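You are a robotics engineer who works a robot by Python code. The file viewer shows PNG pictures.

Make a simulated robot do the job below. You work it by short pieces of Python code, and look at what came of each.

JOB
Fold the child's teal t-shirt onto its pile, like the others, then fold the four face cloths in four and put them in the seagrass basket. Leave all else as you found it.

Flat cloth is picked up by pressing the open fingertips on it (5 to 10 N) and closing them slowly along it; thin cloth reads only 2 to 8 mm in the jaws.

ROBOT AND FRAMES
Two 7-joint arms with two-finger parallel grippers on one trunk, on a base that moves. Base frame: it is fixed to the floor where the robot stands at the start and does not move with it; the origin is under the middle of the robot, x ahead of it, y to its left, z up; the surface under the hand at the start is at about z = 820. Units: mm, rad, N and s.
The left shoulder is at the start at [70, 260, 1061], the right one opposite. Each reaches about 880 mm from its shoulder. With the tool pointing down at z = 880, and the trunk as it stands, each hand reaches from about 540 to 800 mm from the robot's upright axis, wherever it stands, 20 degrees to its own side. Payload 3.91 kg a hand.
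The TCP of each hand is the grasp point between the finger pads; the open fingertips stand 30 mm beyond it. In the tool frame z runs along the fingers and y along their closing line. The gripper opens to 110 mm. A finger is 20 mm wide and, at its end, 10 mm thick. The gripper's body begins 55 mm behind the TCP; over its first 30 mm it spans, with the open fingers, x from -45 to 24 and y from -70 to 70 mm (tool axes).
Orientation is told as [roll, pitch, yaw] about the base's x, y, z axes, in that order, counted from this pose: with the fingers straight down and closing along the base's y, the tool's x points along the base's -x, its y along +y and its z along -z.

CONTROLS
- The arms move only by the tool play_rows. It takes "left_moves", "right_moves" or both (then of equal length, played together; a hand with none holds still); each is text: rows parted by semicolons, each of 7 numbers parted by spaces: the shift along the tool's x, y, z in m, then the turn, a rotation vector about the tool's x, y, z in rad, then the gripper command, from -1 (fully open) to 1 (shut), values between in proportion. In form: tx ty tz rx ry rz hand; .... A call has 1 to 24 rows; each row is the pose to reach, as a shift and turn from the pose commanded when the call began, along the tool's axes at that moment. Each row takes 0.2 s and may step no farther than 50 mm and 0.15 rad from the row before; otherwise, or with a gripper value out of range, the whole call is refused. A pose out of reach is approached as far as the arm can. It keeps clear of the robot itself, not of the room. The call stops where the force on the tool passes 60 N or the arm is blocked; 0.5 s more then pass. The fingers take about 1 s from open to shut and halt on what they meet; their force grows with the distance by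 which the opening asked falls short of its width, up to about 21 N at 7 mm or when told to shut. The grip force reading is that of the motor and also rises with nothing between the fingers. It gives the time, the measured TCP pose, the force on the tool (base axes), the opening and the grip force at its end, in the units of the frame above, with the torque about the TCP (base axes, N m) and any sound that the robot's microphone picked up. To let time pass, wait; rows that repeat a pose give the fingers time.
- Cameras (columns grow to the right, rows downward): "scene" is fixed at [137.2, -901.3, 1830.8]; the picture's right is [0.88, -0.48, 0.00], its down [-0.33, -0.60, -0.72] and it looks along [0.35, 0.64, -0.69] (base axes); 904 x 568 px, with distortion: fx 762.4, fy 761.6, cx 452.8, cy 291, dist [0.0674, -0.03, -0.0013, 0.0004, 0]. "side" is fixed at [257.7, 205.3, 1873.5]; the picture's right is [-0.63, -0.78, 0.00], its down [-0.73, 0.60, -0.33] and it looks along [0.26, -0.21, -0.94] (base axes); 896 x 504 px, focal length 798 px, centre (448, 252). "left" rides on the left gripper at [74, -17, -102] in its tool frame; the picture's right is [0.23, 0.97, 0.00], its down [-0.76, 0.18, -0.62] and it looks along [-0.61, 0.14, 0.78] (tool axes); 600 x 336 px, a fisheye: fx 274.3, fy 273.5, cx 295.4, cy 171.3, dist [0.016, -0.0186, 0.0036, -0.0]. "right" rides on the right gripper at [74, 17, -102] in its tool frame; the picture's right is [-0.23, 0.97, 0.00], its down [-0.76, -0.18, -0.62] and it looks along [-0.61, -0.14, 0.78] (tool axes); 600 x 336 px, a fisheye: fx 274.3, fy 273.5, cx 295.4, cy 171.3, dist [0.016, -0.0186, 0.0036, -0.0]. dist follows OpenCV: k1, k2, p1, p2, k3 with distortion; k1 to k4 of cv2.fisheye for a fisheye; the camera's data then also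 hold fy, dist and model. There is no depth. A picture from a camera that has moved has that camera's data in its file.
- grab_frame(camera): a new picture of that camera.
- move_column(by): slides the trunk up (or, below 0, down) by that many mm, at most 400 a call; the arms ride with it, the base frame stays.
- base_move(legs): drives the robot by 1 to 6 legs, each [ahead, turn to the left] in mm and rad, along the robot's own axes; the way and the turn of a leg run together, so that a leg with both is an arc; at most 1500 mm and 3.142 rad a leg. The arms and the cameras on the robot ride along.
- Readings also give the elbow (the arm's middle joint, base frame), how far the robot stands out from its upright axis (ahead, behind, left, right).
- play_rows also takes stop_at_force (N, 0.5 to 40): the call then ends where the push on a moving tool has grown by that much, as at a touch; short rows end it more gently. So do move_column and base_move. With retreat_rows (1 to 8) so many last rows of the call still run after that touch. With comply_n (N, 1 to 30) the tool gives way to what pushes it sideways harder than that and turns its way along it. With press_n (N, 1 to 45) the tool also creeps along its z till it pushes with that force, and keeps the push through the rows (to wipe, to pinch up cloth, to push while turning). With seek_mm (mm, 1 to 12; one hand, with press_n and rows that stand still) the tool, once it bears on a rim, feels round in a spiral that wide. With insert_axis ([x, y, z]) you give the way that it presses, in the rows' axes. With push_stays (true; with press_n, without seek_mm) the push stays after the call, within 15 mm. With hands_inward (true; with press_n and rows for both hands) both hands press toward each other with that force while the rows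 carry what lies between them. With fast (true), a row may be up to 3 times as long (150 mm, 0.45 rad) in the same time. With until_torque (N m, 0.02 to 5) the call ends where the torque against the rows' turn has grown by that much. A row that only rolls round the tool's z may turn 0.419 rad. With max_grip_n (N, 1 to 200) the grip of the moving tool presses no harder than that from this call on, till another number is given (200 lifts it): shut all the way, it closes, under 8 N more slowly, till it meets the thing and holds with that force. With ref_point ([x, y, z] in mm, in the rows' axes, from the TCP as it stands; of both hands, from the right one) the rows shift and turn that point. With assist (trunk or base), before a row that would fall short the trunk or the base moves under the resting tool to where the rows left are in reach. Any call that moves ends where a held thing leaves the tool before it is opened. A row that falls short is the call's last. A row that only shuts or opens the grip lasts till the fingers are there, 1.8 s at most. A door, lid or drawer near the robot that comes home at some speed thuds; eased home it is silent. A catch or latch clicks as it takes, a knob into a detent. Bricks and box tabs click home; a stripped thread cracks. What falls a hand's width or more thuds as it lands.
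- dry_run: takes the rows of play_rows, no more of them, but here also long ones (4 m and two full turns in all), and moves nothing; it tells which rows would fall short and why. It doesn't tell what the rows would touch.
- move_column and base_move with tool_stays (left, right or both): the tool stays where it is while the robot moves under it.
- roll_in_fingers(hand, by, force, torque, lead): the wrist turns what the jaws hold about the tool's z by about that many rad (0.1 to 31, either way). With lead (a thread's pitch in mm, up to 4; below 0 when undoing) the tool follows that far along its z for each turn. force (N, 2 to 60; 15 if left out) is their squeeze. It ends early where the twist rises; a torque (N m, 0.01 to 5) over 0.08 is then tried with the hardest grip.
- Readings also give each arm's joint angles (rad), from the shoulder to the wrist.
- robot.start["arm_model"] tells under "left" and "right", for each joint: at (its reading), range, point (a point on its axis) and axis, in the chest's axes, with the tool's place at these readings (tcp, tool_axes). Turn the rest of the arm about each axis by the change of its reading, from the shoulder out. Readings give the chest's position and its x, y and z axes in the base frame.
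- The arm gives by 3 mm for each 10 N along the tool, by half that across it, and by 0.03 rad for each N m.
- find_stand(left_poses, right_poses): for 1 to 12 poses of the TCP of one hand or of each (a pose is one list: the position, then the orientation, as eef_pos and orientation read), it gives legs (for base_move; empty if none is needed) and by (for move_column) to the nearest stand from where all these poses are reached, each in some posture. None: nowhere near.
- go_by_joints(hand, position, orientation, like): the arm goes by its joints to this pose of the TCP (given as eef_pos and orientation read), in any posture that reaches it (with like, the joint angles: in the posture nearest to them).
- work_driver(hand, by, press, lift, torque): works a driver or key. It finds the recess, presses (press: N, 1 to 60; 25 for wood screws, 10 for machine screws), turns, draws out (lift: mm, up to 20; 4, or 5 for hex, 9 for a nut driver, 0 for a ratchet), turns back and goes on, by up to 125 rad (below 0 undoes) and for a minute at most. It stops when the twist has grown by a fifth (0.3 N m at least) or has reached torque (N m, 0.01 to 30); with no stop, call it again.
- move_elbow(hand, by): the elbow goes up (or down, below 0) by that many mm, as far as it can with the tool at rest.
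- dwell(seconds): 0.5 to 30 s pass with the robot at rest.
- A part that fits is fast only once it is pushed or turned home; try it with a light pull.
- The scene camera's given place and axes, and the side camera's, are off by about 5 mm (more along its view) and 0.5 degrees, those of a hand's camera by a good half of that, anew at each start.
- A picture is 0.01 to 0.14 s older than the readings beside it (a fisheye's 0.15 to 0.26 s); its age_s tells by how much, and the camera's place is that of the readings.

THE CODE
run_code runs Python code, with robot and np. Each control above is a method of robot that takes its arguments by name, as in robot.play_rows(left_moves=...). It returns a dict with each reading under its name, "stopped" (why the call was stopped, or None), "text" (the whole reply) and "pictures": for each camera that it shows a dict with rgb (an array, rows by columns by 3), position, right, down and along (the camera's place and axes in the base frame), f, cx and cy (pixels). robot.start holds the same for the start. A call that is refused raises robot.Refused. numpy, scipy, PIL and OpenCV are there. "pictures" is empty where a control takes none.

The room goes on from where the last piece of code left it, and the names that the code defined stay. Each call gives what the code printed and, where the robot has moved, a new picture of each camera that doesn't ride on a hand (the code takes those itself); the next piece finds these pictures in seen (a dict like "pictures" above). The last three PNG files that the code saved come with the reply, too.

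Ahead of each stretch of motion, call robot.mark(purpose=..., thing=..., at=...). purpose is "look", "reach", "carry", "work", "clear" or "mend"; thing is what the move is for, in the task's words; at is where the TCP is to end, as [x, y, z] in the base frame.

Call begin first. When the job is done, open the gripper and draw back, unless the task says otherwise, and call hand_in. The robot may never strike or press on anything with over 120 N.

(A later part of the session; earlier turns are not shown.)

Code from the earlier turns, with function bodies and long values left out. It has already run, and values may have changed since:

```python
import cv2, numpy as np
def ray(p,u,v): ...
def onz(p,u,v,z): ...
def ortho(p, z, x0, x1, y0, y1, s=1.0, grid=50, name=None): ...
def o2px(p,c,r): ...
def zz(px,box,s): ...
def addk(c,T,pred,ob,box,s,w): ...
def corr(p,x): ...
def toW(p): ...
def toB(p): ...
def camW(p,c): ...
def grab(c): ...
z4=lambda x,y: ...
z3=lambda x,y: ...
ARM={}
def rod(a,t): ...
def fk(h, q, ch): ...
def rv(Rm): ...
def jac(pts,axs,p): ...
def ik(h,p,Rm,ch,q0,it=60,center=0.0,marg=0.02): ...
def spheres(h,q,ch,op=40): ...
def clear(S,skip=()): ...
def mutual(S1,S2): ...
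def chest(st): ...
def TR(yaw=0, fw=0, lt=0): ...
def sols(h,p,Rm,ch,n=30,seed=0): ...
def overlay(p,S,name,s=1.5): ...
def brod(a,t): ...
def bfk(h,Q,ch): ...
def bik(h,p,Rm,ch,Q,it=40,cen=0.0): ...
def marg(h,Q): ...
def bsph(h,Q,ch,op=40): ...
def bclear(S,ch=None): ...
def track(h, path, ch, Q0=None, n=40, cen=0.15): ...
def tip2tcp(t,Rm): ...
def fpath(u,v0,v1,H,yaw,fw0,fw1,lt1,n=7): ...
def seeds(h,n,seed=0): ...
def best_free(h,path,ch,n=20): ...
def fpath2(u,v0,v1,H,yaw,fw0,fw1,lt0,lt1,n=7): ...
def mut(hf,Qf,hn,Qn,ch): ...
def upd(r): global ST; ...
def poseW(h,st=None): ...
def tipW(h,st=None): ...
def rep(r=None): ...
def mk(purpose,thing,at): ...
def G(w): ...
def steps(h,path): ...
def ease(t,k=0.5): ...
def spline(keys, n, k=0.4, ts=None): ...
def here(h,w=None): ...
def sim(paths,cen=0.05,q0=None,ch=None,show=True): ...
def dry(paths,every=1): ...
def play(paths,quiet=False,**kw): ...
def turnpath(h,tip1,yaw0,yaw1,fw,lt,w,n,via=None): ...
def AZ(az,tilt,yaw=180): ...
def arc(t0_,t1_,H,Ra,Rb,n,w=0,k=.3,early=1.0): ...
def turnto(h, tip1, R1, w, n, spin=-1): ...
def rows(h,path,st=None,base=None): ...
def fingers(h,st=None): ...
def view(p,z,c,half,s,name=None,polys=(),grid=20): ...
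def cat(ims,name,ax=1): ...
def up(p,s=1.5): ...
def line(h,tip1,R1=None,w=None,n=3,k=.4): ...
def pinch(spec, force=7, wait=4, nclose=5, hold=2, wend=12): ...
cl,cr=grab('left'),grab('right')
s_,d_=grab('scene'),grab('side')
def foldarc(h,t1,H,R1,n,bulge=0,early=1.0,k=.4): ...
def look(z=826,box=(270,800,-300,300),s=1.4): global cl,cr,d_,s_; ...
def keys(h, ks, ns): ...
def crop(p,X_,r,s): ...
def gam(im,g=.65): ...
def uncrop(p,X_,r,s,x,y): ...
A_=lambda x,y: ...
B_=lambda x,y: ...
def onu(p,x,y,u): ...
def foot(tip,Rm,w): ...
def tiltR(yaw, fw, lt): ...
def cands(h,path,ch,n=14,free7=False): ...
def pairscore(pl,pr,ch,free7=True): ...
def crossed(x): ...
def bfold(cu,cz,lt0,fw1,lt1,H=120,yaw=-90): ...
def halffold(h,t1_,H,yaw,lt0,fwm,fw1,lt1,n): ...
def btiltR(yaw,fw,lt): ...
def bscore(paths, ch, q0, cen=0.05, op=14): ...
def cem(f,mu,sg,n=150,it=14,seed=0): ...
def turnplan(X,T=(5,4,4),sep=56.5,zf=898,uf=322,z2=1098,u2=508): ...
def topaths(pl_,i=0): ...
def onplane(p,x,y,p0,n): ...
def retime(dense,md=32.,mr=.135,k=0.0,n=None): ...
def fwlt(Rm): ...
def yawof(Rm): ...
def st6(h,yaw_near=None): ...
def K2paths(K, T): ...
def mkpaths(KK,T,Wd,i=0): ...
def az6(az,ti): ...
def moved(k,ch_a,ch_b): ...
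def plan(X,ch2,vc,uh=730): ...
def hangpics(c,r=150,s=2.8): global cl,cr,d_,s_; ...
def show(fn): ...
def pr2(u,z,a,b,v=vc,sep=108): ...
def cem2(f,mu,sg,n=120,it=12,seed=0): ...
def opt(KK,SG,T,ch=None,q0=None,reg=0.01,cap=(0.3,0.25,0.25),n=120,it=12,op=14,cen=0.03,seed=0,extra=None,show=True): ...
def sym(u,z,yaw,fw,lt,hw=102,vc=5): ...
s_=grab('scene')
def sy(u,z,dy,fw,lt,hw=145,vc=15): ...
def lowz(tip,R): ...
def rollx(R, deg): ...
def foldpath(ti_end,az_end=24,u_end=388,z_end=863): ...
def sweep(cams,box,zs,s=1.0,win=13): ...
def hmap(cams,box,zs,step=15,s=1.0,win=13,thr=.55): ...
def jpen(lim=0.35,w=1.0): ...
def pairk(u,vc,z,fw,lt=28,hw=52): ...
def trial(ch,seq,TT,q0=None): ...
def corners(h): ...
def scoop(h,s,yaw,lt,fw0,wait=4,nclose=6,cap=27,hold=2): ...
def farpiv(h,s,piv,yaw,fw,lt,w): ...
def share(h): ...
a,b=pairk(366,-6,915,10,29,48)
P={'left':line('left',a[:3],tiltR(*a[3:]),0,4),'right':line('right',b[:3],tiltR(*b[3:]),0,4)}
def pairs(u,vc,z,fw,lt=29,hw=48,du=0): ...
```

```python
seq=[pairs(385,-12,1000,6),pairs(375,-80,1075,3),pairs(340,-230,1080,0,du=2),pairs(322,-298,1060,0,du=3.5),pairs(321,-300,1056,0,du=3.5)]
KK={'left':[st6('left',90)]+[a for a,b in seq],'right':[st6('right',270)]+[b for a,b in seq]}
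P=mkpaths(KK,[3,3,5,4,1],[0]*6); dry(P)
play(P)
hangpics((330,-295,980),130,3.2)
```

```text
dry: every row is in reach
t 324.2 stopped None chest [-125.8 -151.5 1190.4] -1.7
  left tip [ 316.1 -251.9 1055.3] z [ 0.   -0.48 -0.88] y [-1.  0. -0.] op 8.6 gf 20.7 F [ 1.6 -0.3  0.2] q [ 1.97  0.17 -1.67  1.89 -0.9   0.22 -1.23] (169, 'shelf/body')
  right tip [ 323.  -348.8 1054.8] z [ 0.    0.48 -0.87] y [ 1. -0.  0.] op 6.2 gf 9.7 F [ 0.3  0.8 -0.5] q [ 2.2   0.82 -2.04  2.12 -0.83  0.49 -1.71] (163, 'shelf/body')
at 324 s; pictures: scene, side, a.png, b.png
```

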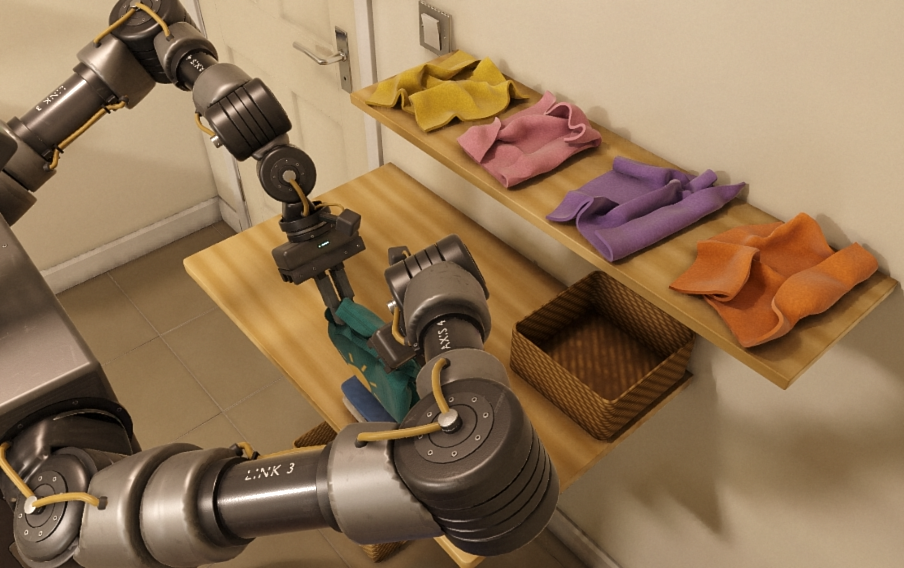

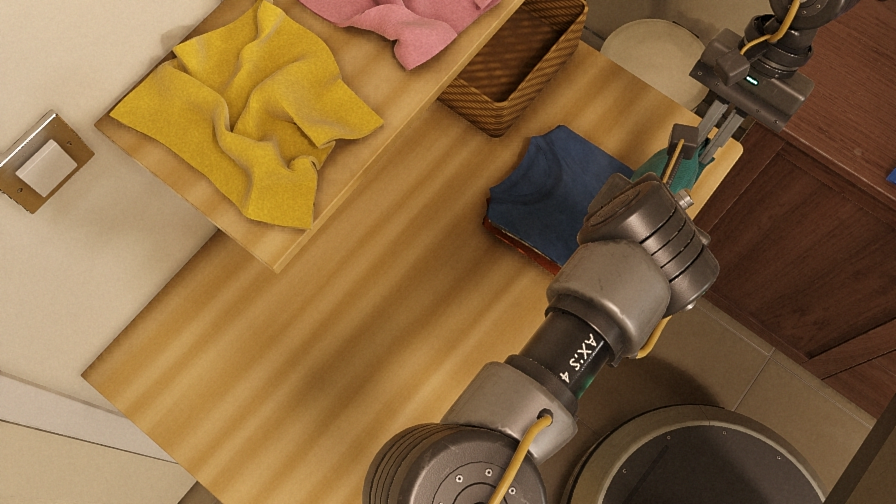

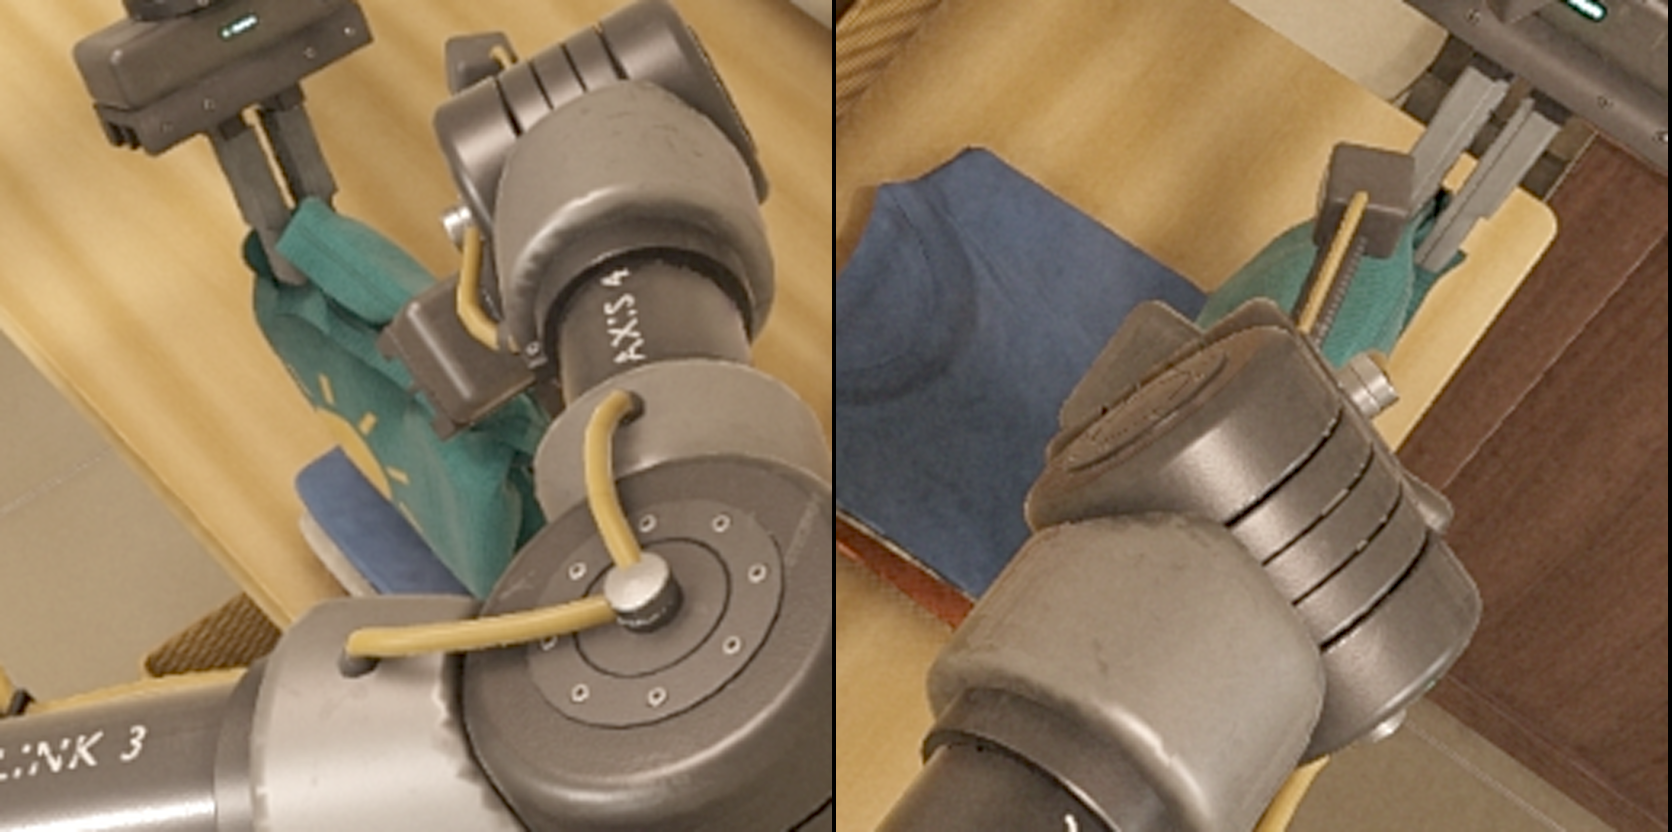

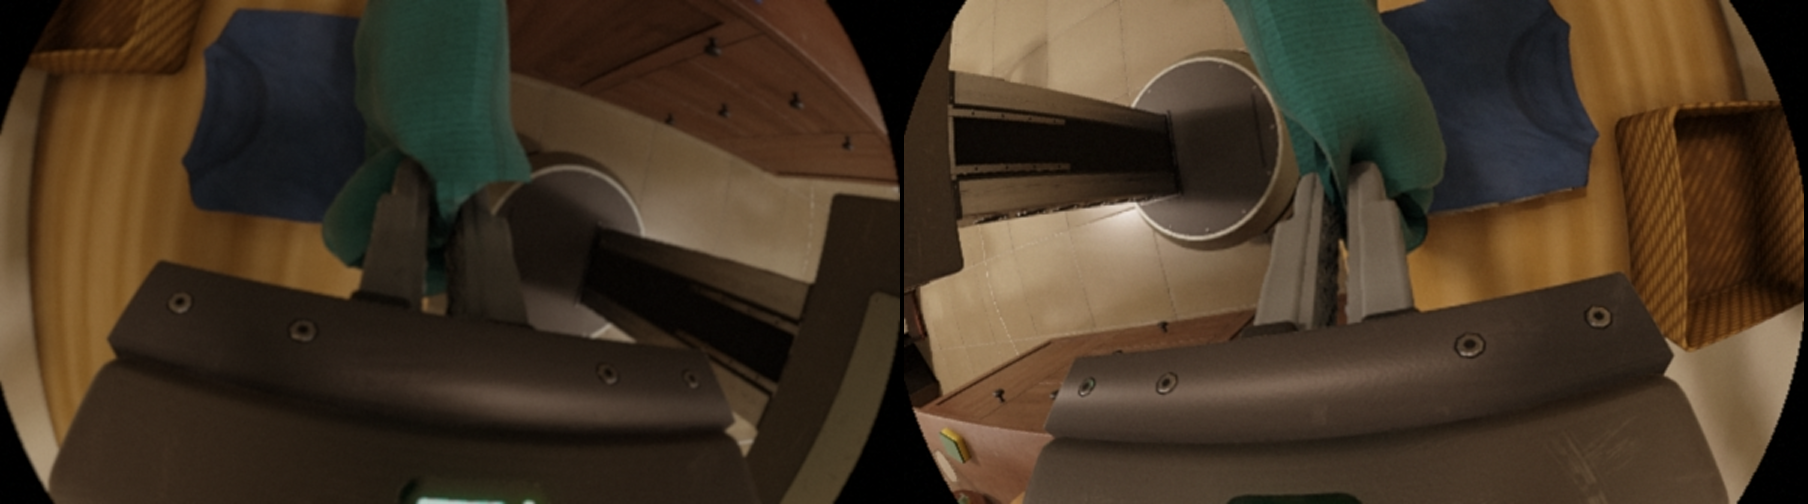

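```python
for z in(900,920,940): print(z,onz(cl,323/1.5,235/1.5,z).round(),onz(cl,335/1.5,255/1.5,z).round(),onz(cr,(1425-904)/1.5,240/1.5,z).round(),onz(cr,(1445-904)/1.5,160/1.5,z).round())
# scene view: the plane u=const
def onu(p,x,y,u):
    o,d=ray(p,x,y); return o+d*(u-o[0])/d[0]
for u in(300,320,340): print(u,onu(s_,400,420,u).round(),onu(s_,370,385,u).round(),onu(s_,330,335,u).round())
```

```text
900 [ 380. -203.  900.] [ 368. -189.  900.] [ 355. -396.  900.] [ 381. -340.  900.]
920 [ 377. -206.  920.] [ 366. -193.  920.] [ 354. -393.  920.] [ 379. -341.  920.]
940 [ 374. -209.  940.] [ 363. -197.  940.] [ 353. -390.  940.] [ 376. -341.  940.]
300 [ 300. -380.  965.] [ 300. -313.  978.] [ 300. -219. 1007.]
320 [ 320. -351.  917.] [ 320. -280.  932.] [ 320. -181.  962.]
340 [ 340. -322.  870.] [ 340. -247.  885.] [ 340. -144.  916.]
at 324 s; pictures: none, as the robot has not moved
```

```python
seq=[pairs(300,-298,1046,0,du=3.5),pairs(303,-298,1024,0,du=3.5),pairs(350,-298,1014,-3,30,du=3.5),pairs(410,-298,980,-6,32,du=3.5),pairs(450,-298,918,-8,34,du=3.5)]
KK={'left':[st6('left',90)]+[a for a,b in seq],'right':[st6('right',270)]+[b for a,b in seq]}
P=mkpaths(KK,[3,2,3,3,4],[0]*6); sim(P,0.03); dry(P)
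play(P)
look(895,(250,570,-450,-140),2.5)
```

```text
left end q [ 1.67  0.1  -1.9   1.28 -0.73  0.46 -1.73] margin 0.5 at 14 clear 43.0 14 (43, 'shelf/w5') err 0.0 at 14
right end q [ 1.8   0.56 -2.14  1.42 -0.7   0.71 -2.09] margin 0.32 at 3 clear 34.0 13 (34, 'shelf/w6') err 0.0 at 3
 mutual (43, 'cam/cam')
dry: every row is in reach
t 327.8 stopped None chest [-125.8 -151.6 1189.7] -1.7
  left tip [ 446.  -250.5  917.8] z [-0.12 -0.55 -0.82] y [-0.99  0.04  0.12] op 8.6 gf 21.1 F [1.7 0.  1. ] q [ 1.66  0.1  -1.87  1.27 -0.76  0.46 -1.74] (42, 'shelf/w5')
  right tip [ 453.6 -345.6  917.8] z [-0.11  0.55 -0.82] y [ 0.99  0.03 -0.11] op 6.2 gf 9.9 F [0.6 0.4 0. ] q [ 1.81  0.56 -2.15  1.43 -0.68  0.71 -2.08] (38, 'shelf/w6')
at 328 s; pictures: scene, side, a.png, b.png
```

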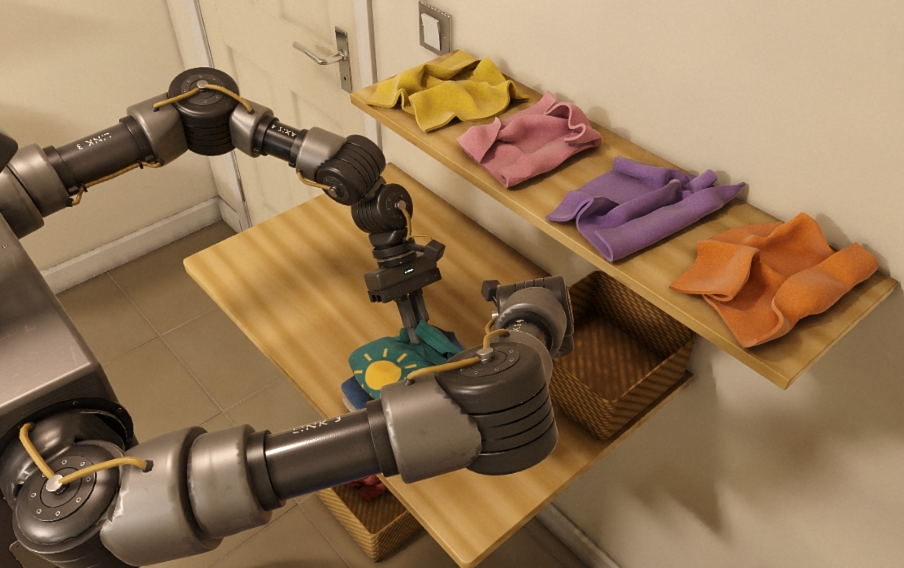

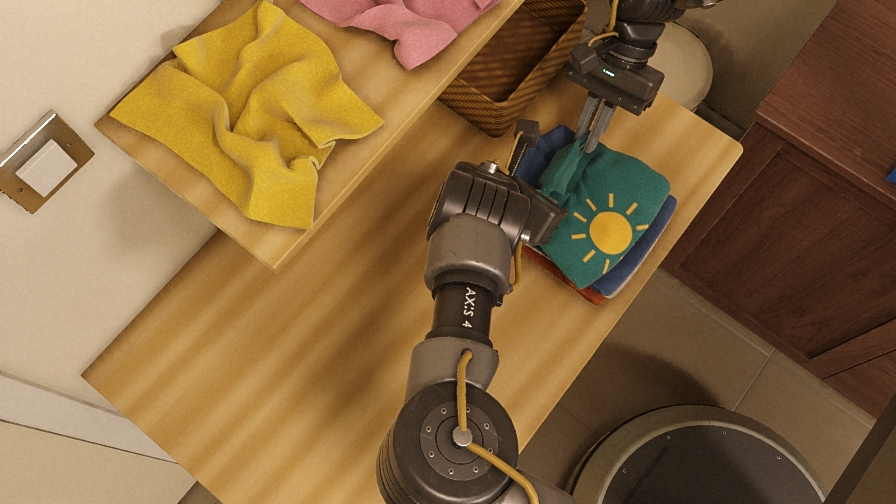

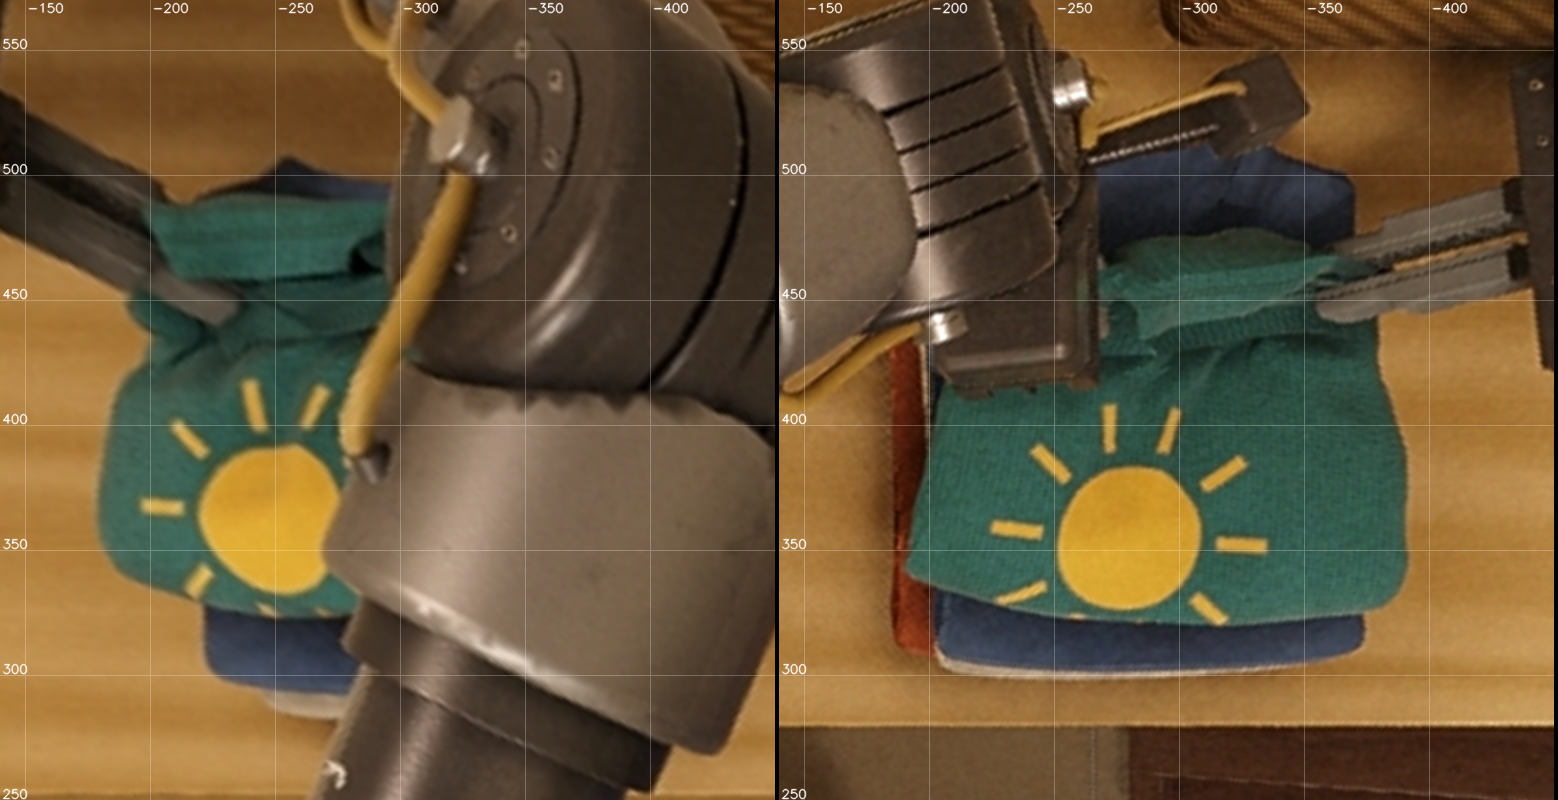

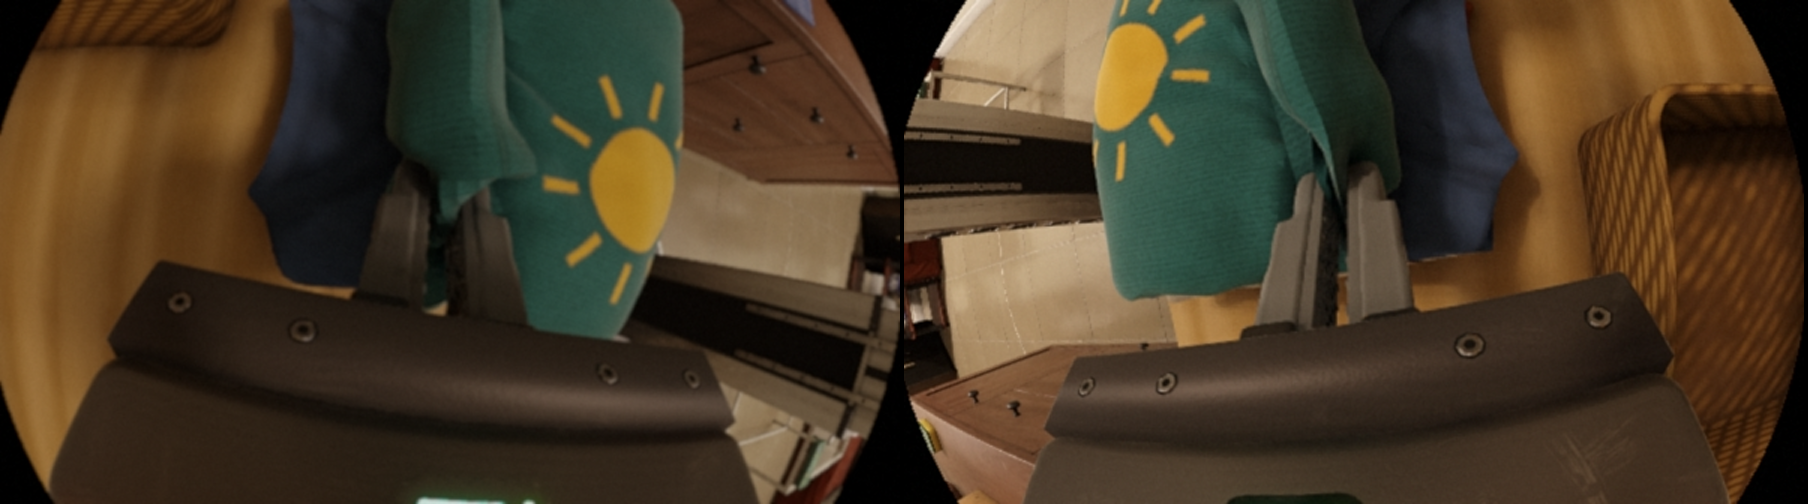

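```python
Z,Q=hmap([cl,cr,d_],(315,505,-400,-190),np.arange(870,965,1.5),step=12,win=14,thr=.4)
Z,Q=hmap([cl,cr],(315,505,-400,-190),np.arange(870,965,1.5),step=12,win=14,thr=.6)
cat([gam(ortho(p,915,340,520,-400,-190,2.8,grid=20)) for p in(cl,d_,cr)],'a.png')
cat([gam(crop(s_,(440,-280,915),70,6)),gam(crop(d_,(440,-300,915),70,6))],'b.png')
```

```text
-195 -207 -219 -231 -243 -255 -267 -279 -291 -303 -315 -327 -339 -351 -363 -375 -387 -399
 500    .    .    .    .    .    .    .   59   52   49   52   55   55    .    .    .    .    .
 488    .    .    .    .    .    .    .   53   49   53   53   50    .    .    .    .    .    .
 476    .    .    .    .    .    .  100   59   95   91   88   92   85   82    .    .    .    .
 464    .    .    .    .    .    .   95  100   98   91    .    .    .    .    .    .    .    .
 452    .    .    .    .    .    .   91   94  134  133    .    .    .    .    .    .    .    .
 440    .    .    .    .    .    .    .  121  121  121  103    .    .    .   67    .    .    .
 428    .    .    .    .    .    .    .    .  103  101  100    .  100    .    .    .    .    .
 416    .    .    .    .    .    .    .  101  101   98   98  100   97   59    .    .    .    .
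 404    .    .    .    .  103  104  103  103  101  101    .    .  107  103   50    .    .    .
 392    .    .    .    .    .  101  101  103  103  103  104    .    .    .    .    .    .    .
 380    .    .    .    .  101  100  100  104  103  103  104  104    .    .    .   97    .    .
 368    .    .   49    .  122  101  101  104  104  103  103  103    .    .  103   98    .    .
 356    .    .    .  125  103  103  104  103  103  101  103  104    .    .    .    .    .    .
 344    .    .    .    .    .  101   98   98  101  101  116    .    .    .    .    .    .    .
 332    .    .    .   85    .  116   91   94   97   95    .   92    .    .    .    .   94    .
 320    .    .    .    .    .    .    .   89    .   92   91   91    .    .    .    .   85    .
     -195 -207 -219 -231 -243 -255 -267 -279 -291 -303 -315 -327 -339 -351 -363 -375 -387 -399
 500    .    .    .    .    .   58   59   55   52   49   53   55    .    .    .    .    .    .
 488    .    .    .    .    .    .   56   52   52   50   53   50    .    .    .    .    .    .
 476    .    .    .    .    .    .   56   55   83   85   49    .    .    .    .    .    .    .
 464    .    .    .    .    .    .   92   52   59   85   49    .    .    .    .    .    .    .
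 452    .    .    .    .    .   89   91   95  106    .    .    .    .    .    .    .    .    .
 440    .    .    .    .    .    .    .    .  104  110    .    .    .    .    .    .    .    .
 428    .    .    .    .    .    .    .    .  101  110    .    .    .    .    .    .    .    .
 416    .    .    .    .    .    .    .    .  100   98   97    .    .    .    .    .    .    .
 404    .    .    .    .    .    .  104  103  103  101    .    .    .    .    .    .    .    .
 392    .    .    .    .    .  124  103  103  103  101    .    .    .    .    .    .    .    .
 380    .    .    .    .  121  121   67  109  106  101  104    .    .    .    .    .    .    .
 368    .    .    .    .    .  101  104  107  106  104  101  133    .    .    .    .    .    .
 356    .    .    .    .    .  104  113  104  104    .  110  130    .    .    .    .    .    .
 344    .    .  140    .    .  143    .   98  101    .    .    .    .    .    .    .    .    .
 332    .    .    .    .    .    .    .  122    .    .    .    .    .    .    .    .    .    .
 320    .    .    .    .    .    .  133    .  112  109  106    .   83   82    .    .    .    .
at 328 s; pictures: a.png, b.png
```

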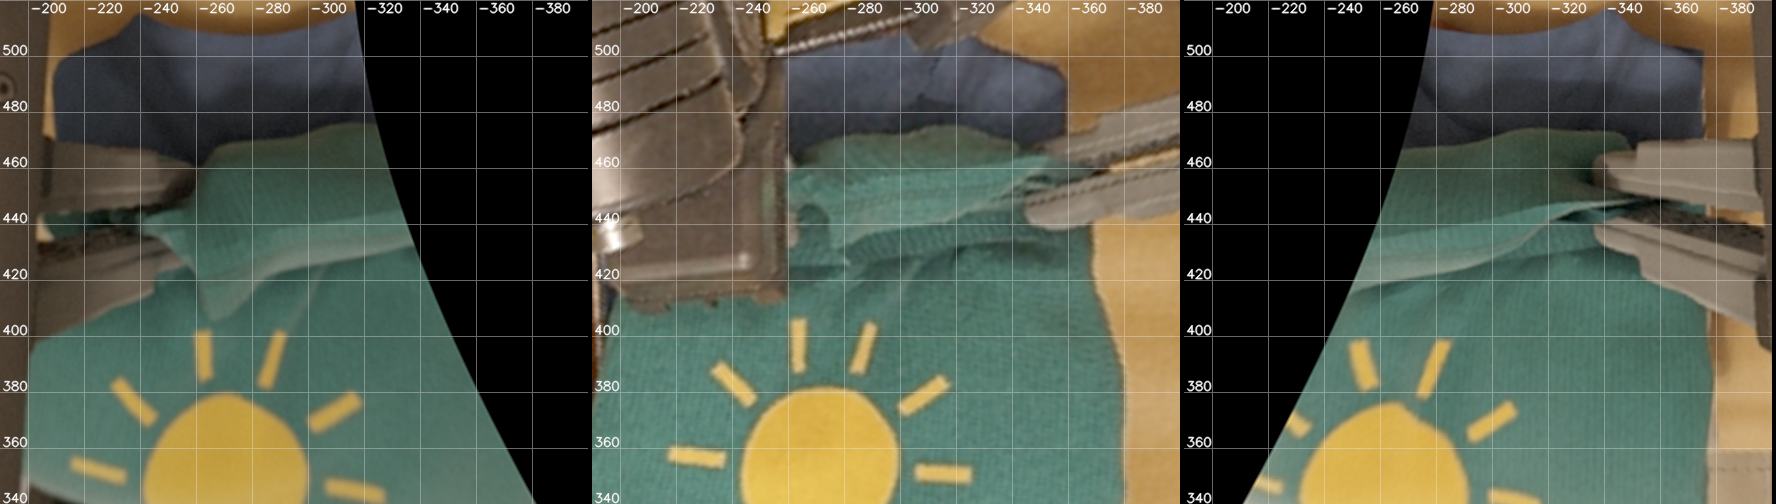

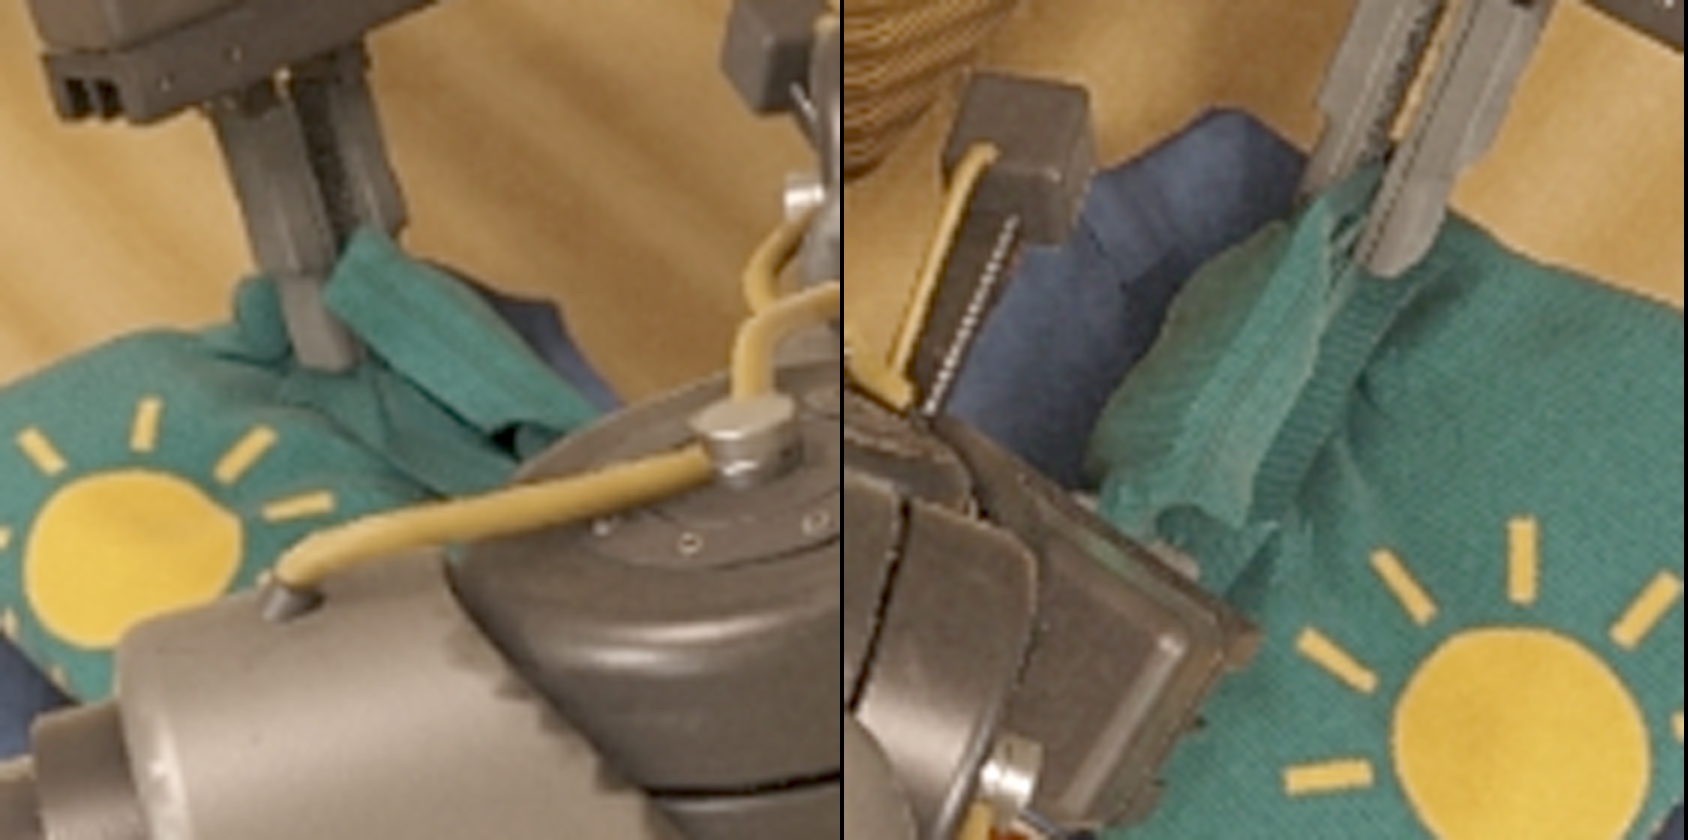

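```python
def nearpiv(s,piv,yaw,fw,lt,w):
    R_=tiltR(yaw,fw,lt); return (np.array(piv,float)+R_[:,1]*s*w/2,R_,w)   # piv = middle of the near pad's end; s = side of the far finger
P={}
prof=[(0,0,0,-8,18),(0,0,1,-8,28),(5,0,5,-7,34),(14,1,9,-5,34),(25,2,5,-2,32),(36,3,-4,1,30),(47,4,-13,4,28),(58,5,-19,7,26),(69,6,-23,10,24),(78,6,-24,12,22)]
for h,s,yaw,lt in(('left',-1,90,-34),('right',1,270,34)):
    t,Rm,w0=here(h); p0=t-Rm[:,1]*s*w0/2
    P[h]=[nearpiv(s,p0+np.array([du,-s*dv,dz]),yaw,fw,lt,w) for du,dv,dz,fw,w in prof]; print(h,p0.round(),steps(h,P[h]))
sim(P,0.03); dry(P)
mk('work','teal t-shirt: stroke the collar flat',tip2tcp(*P['left'][-1][:2]))
play(P)
look(900,(280,570,-440,-150),2.6)
```

```text
left [ 442. -250.  918.] (np.float64(12.2), np.float64(0.046))
right [ 451. -346.  918.] (np.float64(12.2), np.float64(0.046))
left end q [ 1.63  0.08 -1.94  1.18 -0.63  0.23 -1.86] margin 0.48 at 2 clear 29.0 3 (29, 'shelf/w6') err 0.0 at 2
right end q [ 1.71  0.55 -2.11  1.3  -0.55  0.49 -2.18] margin 0.41 at 1 clear 9.0 9 (9, 'basketF/finger') err 0.0 at 2
 mutual (67, 'cam/cam')
dry: every row is in reach
t 330.6 stopped None chest [-125.9 -151.4 1189.6] -1.7
  left tip [ 530.4 -243.7  896.1] z [ 0.17 -0.55 -0.82] y [-0.98 -0.05 -0.17] op 22.4 gf 0.0 F [1.2 0.9 0.6] q [ 1.63  0.08 -1.94  1.18 -0.62  0.23 -1.86] (30, 'shelf/w5')
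  right tip [ 539.5 -353.   895.8] z [ 0.17  0.55 -0.82] y [ 0.98 -0.05  0.17] op 21.8 gf 0.1 F [ 0.4 -0.2 -0.5] q [ 1.72  0.54 -2.13  1.3  -0.53  0.5  -2.16] (14, 'basketF/finger')
at 331 s; pictures: scene, side, a.png, b.png
```

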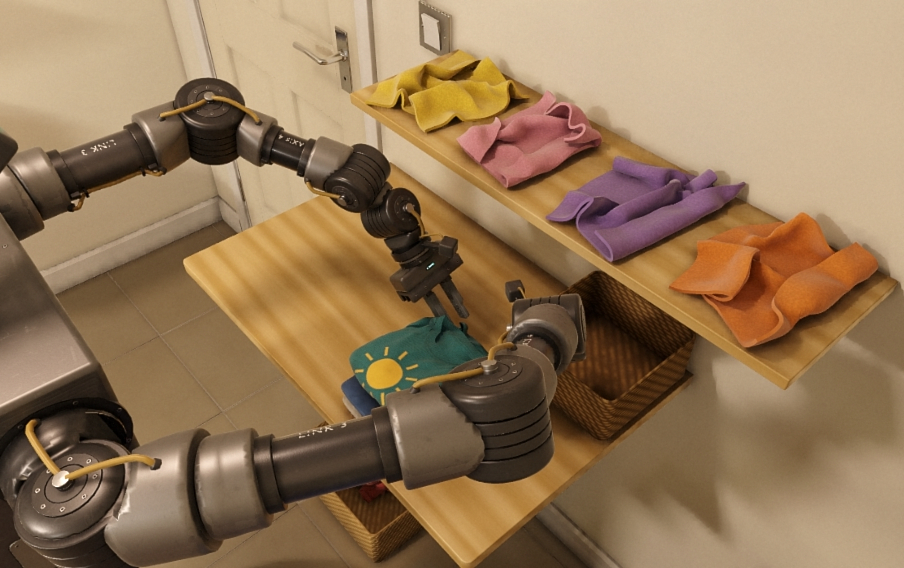

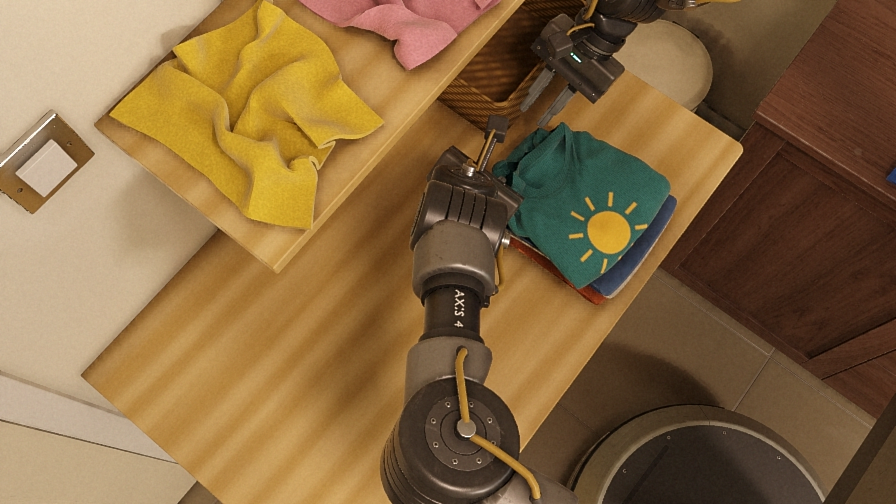

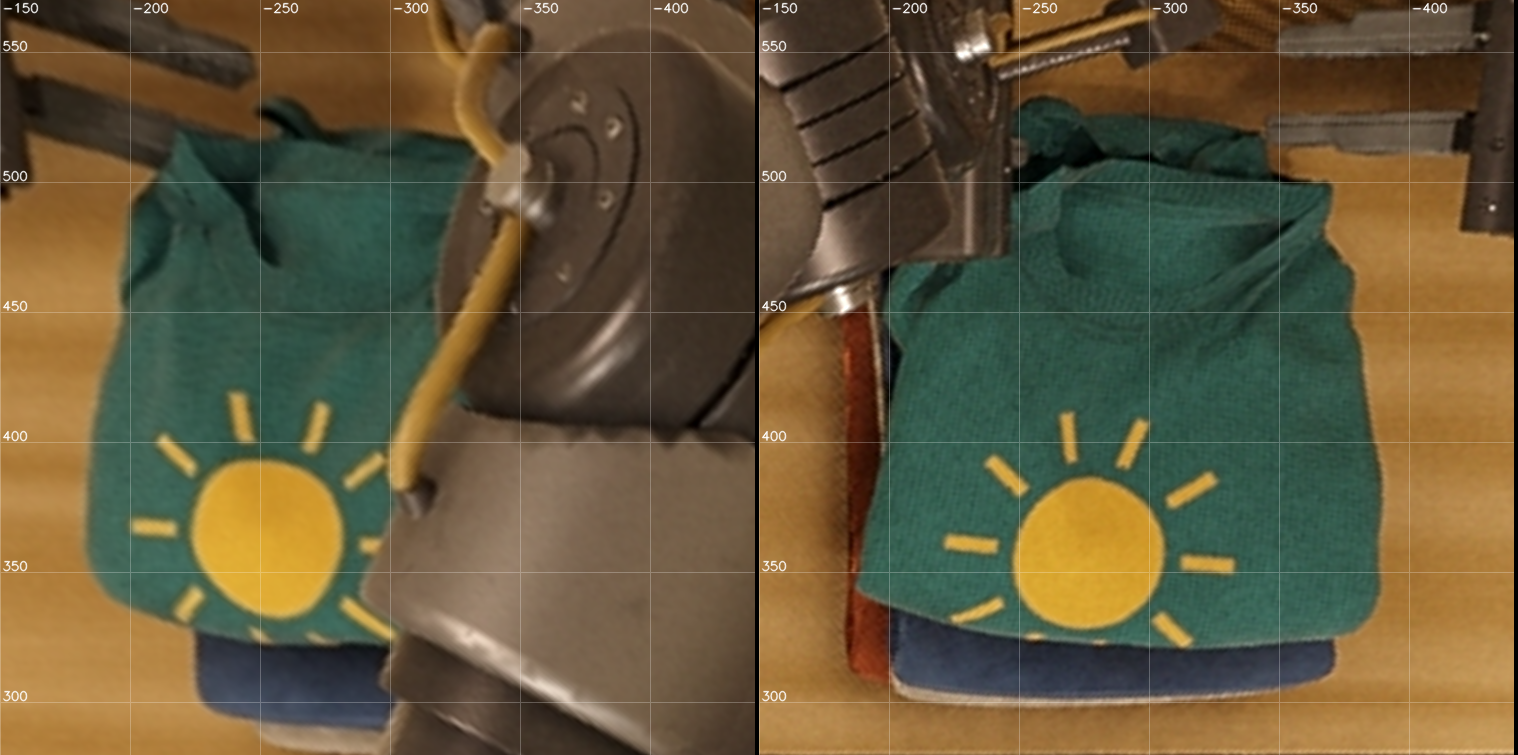

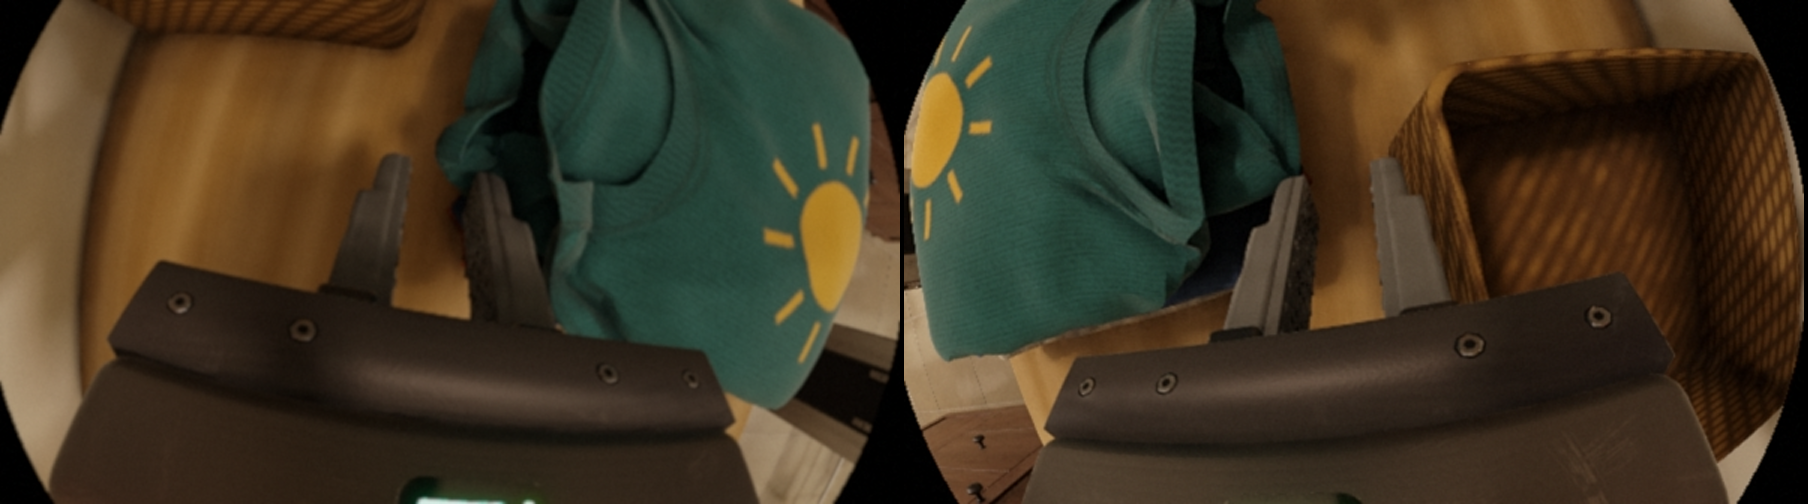

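```python
ims=[gam(crop(s_,(675,v,1195),105,4.2)) for v in(-45,-235,-440,-630)]
cat(ims[:2],'a.png'); cat(ims[2:],'b.png')
cat([gam(ortho(s_,1188,520,820,-780,100,2.0)),gam(ortho(d_,1188,520,820,-780,100,2.0))],'c.png',0)
```

```text
at 331 s; pictures: a.png, b.png, c.png
```

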